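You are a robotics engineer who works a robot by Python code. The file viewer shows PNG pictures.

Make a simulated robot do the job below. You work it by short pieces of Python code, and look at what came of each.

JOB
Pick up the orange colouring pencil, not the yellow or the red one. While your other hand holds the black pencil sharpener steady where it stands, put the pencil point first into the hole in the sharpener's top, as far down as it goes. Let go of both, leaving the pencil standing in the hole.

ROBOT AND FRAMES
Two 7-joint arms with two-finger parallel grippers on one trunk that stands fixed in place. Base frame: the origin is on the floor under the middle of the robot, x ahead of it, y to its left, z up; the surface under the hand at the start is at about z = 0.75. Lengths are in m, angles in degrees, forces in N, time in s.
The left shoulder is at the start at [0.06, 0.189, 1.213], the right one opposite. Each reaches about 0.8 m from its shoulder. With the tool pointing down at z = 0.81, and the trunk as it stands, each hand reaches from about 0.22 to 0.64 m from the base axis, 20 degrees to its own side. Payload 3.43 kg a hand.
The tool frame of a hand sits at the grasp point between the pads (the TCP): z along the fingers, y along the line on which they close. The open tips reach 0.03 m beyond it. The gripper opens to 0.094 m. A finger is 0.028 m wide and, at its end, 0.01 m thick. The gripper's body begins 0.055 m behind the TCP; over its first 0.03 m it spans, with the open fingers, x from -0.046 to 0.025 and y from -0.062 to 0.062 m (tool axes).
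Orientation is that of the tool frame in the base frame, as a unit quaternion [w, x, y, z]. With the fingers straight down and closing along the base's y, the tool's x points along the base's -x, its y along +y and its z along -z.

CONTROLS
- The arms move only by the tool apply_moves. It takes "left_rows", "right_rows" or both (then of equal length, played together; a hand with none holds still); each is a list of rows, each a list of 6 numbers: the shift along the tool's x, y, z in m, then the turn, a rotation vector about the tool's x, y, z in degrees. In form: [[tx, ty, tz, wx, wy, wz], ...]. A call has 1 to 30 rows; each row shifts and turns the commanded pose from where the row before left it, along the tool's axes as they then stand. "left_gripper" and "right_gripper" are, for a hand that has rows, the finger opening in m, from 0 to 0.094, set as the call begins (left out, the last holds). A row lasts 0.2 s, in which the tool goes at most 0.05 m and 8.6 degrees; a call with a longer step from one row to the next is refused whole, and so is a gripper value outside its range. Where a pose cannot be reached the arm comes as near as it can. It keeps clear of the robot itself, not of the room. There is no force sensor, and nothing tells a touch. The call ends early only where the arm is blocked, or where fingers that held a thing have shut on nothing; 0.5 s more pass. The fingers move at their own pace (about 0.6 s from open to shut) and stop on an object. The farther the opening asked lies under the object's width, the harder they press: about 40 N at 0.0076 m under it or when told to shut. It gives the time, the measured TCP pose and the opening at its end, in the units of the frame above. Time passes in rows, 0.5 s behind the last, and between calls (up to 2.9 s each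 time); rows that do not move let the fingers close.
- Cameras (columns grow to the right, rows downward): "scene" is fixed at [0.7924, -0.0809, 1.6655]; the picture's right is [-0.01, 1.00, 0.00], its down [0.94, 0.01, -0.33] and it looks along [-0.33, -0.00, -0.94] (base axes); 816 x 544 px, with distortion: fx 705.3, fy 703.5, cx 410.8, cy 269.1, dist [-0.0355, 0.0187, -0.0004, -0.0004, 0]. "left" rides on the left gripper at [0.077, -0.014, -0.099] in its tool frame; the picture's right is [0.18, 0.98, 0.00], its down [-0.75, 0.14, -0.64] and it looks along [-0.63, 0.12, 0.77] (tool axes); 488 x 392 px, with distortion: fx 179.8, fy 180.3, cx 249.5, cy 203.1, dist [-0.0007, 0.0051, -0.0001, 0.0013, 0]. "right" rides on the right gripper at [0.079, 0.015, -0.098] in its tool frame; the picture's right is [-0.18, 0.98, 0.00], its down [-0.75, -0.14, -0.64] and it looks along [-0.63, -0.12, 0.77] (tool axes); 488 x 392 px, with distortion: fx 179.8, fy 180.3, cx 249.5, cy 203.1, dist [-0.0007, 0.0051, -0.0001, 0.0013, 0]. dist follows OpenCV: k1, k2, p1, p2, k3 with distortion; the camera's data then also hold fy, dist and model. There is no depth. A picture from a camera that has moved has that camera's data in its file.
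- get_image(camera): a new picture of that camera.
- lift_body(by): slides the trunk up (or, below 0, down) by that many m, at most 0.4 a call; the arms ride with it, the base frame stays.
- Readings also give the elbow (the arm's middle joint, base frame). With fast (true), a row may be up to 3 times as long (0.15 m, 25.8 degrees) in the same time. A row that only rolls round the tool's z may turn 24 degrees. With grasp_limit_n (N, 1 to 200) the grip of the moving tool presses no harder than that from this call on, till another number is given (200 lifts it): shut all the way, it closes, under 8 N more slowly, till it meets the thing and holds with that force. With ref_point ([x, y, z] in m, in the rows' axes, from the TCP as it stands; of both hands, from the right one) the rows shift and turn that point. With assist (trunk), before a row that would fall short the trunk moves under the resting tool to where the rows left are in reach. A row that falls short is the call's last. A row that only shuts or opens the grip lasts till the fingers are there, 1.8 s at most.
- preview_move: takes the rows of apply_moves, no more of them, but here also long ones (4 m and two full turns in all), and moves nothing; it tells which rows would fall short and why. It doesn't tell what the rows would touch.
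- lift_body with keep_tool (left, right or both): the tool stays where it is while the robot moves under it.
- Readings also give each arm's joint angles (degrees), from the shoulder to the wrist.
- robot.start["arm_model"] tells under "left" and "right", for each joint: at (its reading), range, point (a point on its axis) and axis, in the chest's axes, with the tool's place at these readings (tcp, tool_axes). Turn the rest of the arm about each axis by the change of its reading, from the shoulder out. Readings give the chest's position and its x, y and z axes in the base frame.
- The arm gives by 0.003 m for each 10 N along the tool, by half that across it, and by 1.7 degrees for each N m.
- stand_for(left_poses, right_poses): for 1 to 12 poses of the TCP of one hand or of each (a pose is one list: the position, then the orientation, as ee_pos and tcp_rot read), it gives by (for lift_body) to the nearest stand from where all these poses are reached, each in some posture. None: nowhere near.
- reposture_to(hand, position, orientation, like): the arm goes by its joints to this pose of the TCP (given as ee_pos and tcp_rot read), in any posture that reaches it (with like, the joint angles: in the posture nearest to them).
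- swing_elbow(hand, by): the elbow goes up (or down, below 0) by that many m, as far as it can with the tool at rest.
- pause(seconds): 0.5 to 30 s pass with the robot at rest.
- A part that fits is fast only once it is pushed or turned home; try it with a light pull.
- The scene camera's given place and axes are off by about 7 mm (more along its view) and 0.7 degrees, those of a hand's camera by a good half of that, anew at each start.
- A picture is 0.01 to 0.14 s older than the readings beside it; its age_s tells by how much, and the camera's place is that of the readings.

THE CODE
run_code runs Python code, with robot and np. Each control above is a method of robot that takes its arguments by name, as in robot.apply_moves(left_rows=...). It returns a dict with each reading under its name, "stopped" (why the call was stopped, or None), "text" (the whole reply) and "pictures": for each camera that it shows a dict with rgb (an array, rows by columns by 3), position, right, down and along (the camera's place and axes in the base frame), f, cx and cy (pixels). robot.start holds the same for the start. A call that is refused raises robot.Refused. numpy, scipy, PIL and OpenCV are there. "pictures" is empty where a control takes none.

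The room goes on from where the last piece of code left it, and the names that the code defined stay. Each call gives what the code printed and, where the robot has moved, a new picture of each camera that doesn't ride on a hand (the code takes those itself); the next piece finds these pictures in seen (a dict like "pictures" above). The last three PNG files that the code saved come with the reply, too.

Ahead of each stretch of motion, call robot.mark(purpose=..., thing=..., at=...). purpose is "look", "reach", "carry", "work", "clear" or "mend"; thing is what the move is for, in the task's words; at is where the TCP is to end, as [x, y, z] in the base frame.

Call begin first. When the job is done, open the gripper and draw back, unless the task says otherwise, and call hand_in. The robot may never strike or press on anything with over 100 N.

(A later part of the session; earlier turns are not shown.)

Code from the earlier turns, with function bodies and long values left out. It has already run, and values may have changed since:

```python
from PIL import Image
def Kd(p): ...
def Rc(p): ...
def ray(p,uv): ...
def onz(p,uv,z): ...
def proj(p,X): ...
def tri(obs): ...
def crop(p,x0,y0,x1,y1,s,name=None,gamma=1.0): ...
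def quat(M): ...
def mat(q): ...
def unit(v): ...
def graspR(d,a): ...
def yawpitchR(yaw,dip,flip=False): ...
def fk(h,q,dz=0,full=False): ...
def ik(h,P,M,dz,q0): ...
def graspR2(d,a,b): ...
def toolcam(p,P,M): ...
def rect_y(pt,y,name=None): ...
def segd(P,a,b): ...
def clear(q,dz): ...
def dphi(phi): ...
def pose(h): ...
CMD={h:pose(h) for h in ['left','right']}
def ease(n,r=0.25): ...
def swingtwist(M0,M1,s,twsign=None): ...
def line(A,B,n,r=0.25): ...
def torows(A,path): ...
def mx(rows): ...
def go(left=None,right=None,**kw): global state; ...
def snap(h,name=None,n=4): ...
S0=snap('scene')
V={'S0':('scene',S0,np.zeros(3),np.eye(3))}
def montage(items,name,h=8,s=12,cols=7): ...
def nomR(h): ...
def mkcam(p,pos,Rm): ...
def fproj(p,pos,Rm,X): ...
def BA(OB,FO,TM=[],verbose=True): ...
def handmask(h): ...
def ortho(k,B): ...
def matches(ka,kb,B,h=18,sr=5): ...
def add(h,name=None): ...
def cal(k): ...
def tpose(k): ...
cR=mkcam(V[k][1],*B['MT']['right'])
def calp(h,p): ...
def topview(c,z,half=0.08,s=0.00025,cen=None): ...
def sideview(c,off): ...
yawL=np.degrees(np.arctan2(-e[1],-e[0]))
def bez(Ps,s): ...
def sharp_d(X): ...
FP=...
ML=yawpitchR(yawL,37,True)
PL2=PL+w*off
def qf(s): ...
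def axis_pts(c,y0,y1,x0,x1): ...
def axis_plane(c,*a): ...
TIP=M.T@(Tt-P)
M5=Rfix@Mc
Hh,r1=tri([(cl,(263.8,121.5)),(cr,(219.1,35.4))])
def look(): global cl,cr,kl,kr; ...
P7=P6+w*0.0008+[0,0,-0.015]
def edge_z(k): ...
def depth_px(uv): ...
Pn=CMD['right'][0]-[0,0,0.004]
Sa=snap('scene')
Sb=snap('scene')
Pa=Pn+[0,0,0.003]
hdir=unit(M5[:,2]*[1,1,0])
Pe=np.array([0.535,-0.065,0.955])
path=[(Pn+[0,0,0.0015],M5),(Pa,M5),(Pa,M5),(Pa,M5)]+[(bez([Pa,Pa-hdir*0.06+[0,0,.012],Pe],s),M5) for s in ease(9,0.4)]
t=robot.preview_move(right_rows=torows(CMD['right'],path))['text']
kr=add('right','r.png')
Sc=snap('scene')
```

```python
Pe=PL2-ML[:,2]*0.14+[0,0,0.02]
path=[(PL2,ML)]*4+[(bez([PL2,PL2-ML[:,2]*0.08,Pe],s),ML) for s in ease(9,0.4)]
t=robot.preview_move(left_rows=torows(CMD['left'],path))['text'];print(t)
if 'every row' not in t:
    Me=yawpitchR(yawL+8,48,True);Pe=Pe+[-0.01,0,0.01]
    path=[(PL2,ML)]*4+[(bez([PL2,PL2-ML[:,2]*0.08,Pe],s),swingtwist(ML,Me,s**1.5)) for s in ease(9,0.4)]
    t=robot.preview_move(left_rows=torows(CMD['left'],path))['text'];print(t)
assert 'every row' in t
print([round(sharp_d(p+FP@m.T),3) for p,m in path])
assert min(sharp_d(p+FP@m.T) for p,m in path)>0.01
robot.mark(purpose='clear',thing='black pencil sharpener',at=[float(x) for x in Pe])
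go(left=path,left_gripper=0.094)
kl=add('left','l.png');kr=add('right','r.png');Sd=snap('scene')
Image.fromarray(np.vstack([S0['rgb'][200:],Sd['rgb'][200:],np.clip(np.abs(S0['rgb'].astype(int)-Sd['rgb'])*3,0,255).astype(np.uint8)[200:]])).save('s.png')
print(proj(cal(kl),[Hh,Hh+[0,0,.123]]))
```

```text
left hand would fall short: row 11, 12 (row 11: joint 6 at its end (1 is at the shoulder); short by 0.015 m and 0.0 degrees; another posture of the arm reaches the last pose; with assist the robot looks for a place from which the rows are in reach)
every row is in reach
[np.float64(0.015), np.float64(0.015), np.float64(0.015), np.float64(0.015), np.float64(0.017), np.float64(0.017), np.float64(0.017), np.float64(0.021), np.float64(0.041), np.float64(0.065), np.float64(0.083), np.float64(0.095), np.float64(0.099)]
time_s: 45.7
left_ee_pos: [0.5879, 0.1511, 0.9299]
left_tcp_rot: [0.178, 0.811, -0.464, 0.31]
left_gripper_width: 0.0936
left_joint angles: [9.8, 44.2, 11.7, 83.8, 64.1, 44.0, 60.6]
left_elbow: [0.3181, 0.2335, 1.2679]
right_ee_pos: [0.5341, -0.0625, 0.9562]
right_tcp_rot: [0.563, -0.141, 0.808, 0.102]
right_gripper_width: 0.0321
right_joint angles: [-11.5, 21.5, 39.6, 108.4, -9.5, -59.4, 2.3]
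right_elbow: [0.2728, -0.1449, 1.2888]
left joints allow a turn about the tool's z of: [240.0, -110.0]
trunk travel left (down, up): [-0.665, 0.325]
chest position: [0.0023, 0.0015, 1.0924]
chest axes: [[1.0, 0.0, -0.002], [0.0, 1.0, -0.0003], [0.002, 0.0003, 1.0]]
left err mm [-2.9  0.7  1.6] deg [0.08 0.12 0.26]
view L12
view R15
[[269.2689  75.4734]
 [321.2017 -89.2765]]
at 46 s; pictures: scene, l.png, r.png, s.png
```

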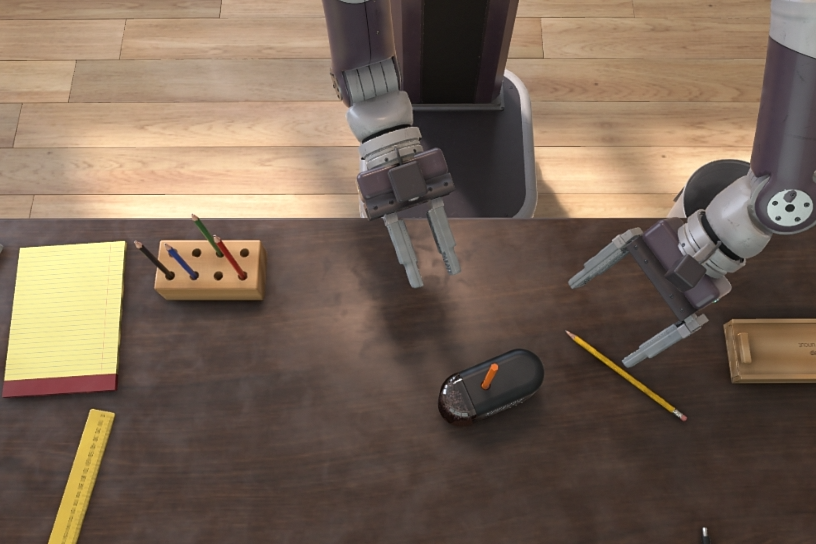

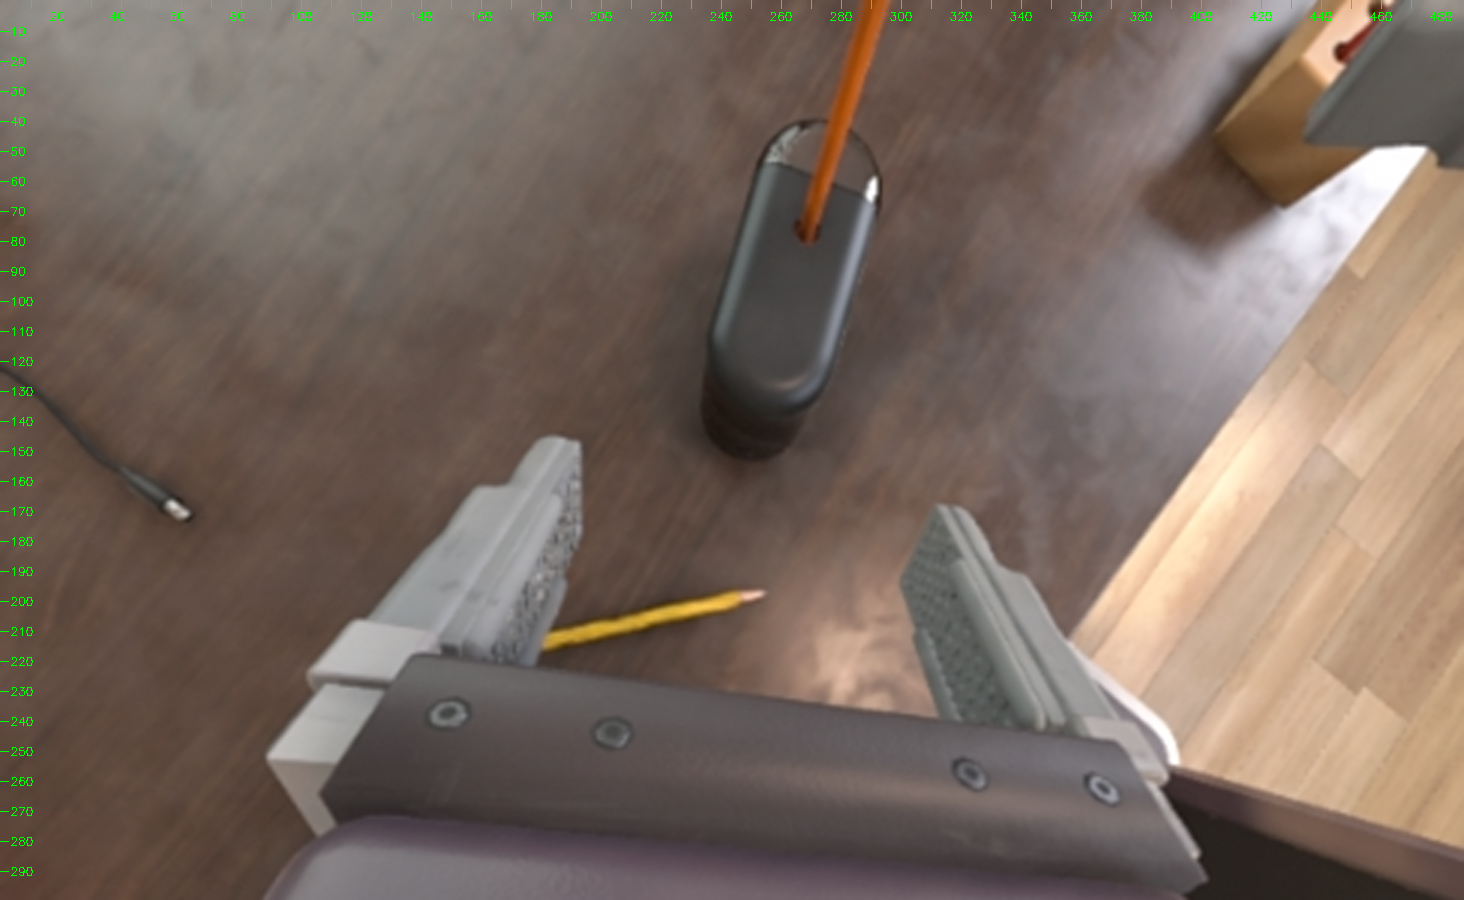

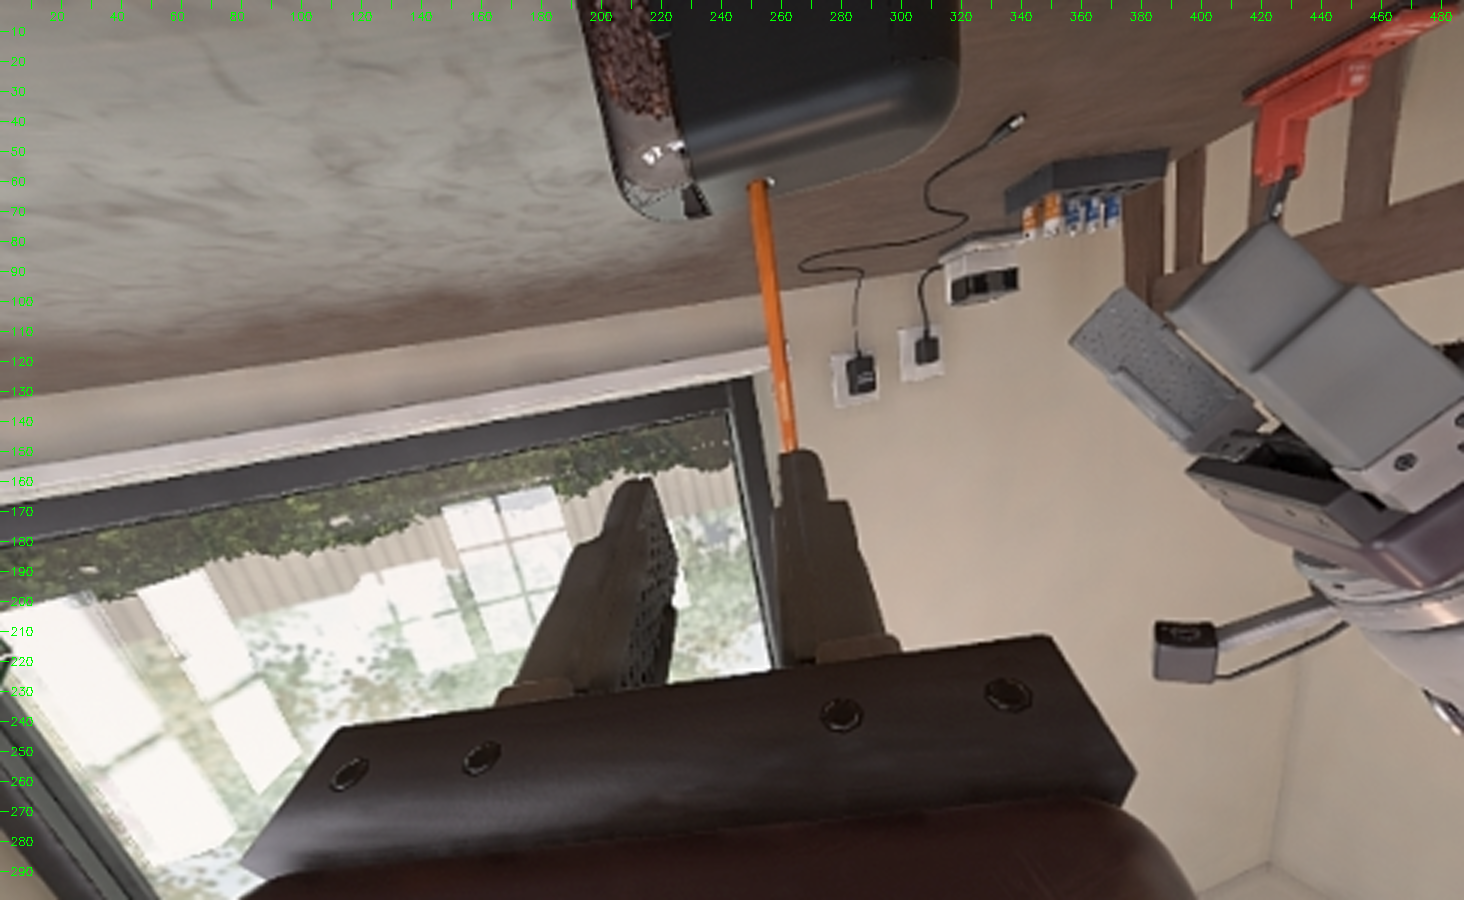

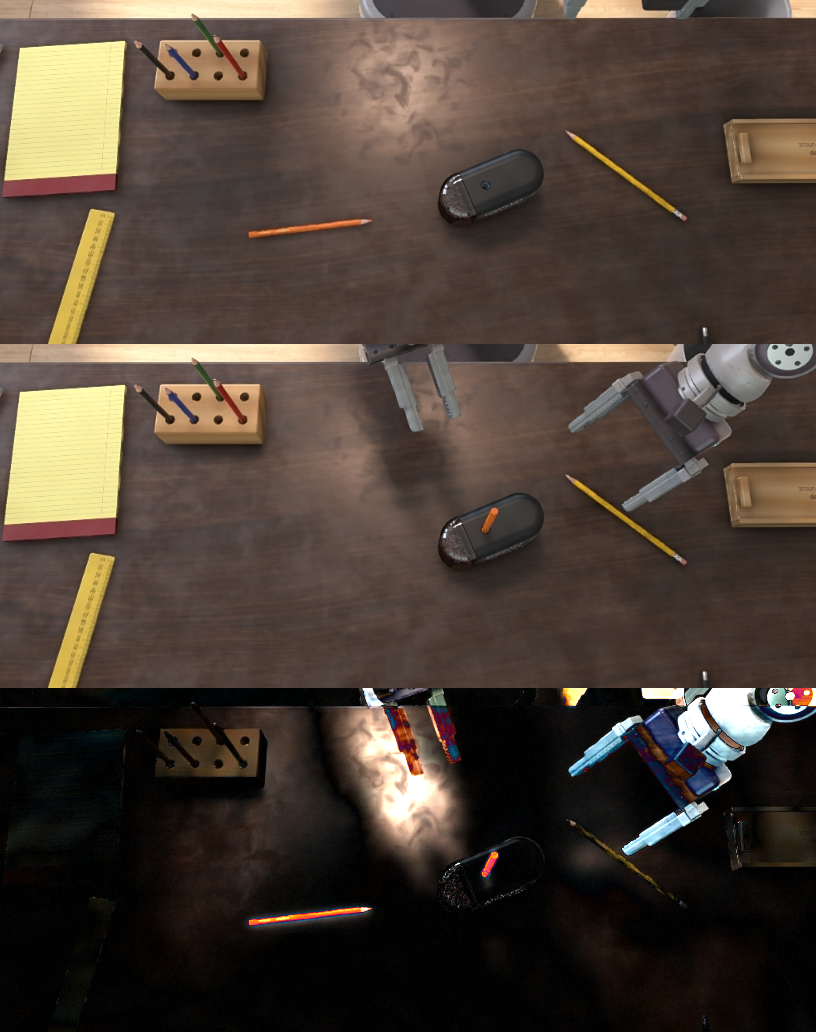

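Request:
hand_in()

```text
Handed in.
```

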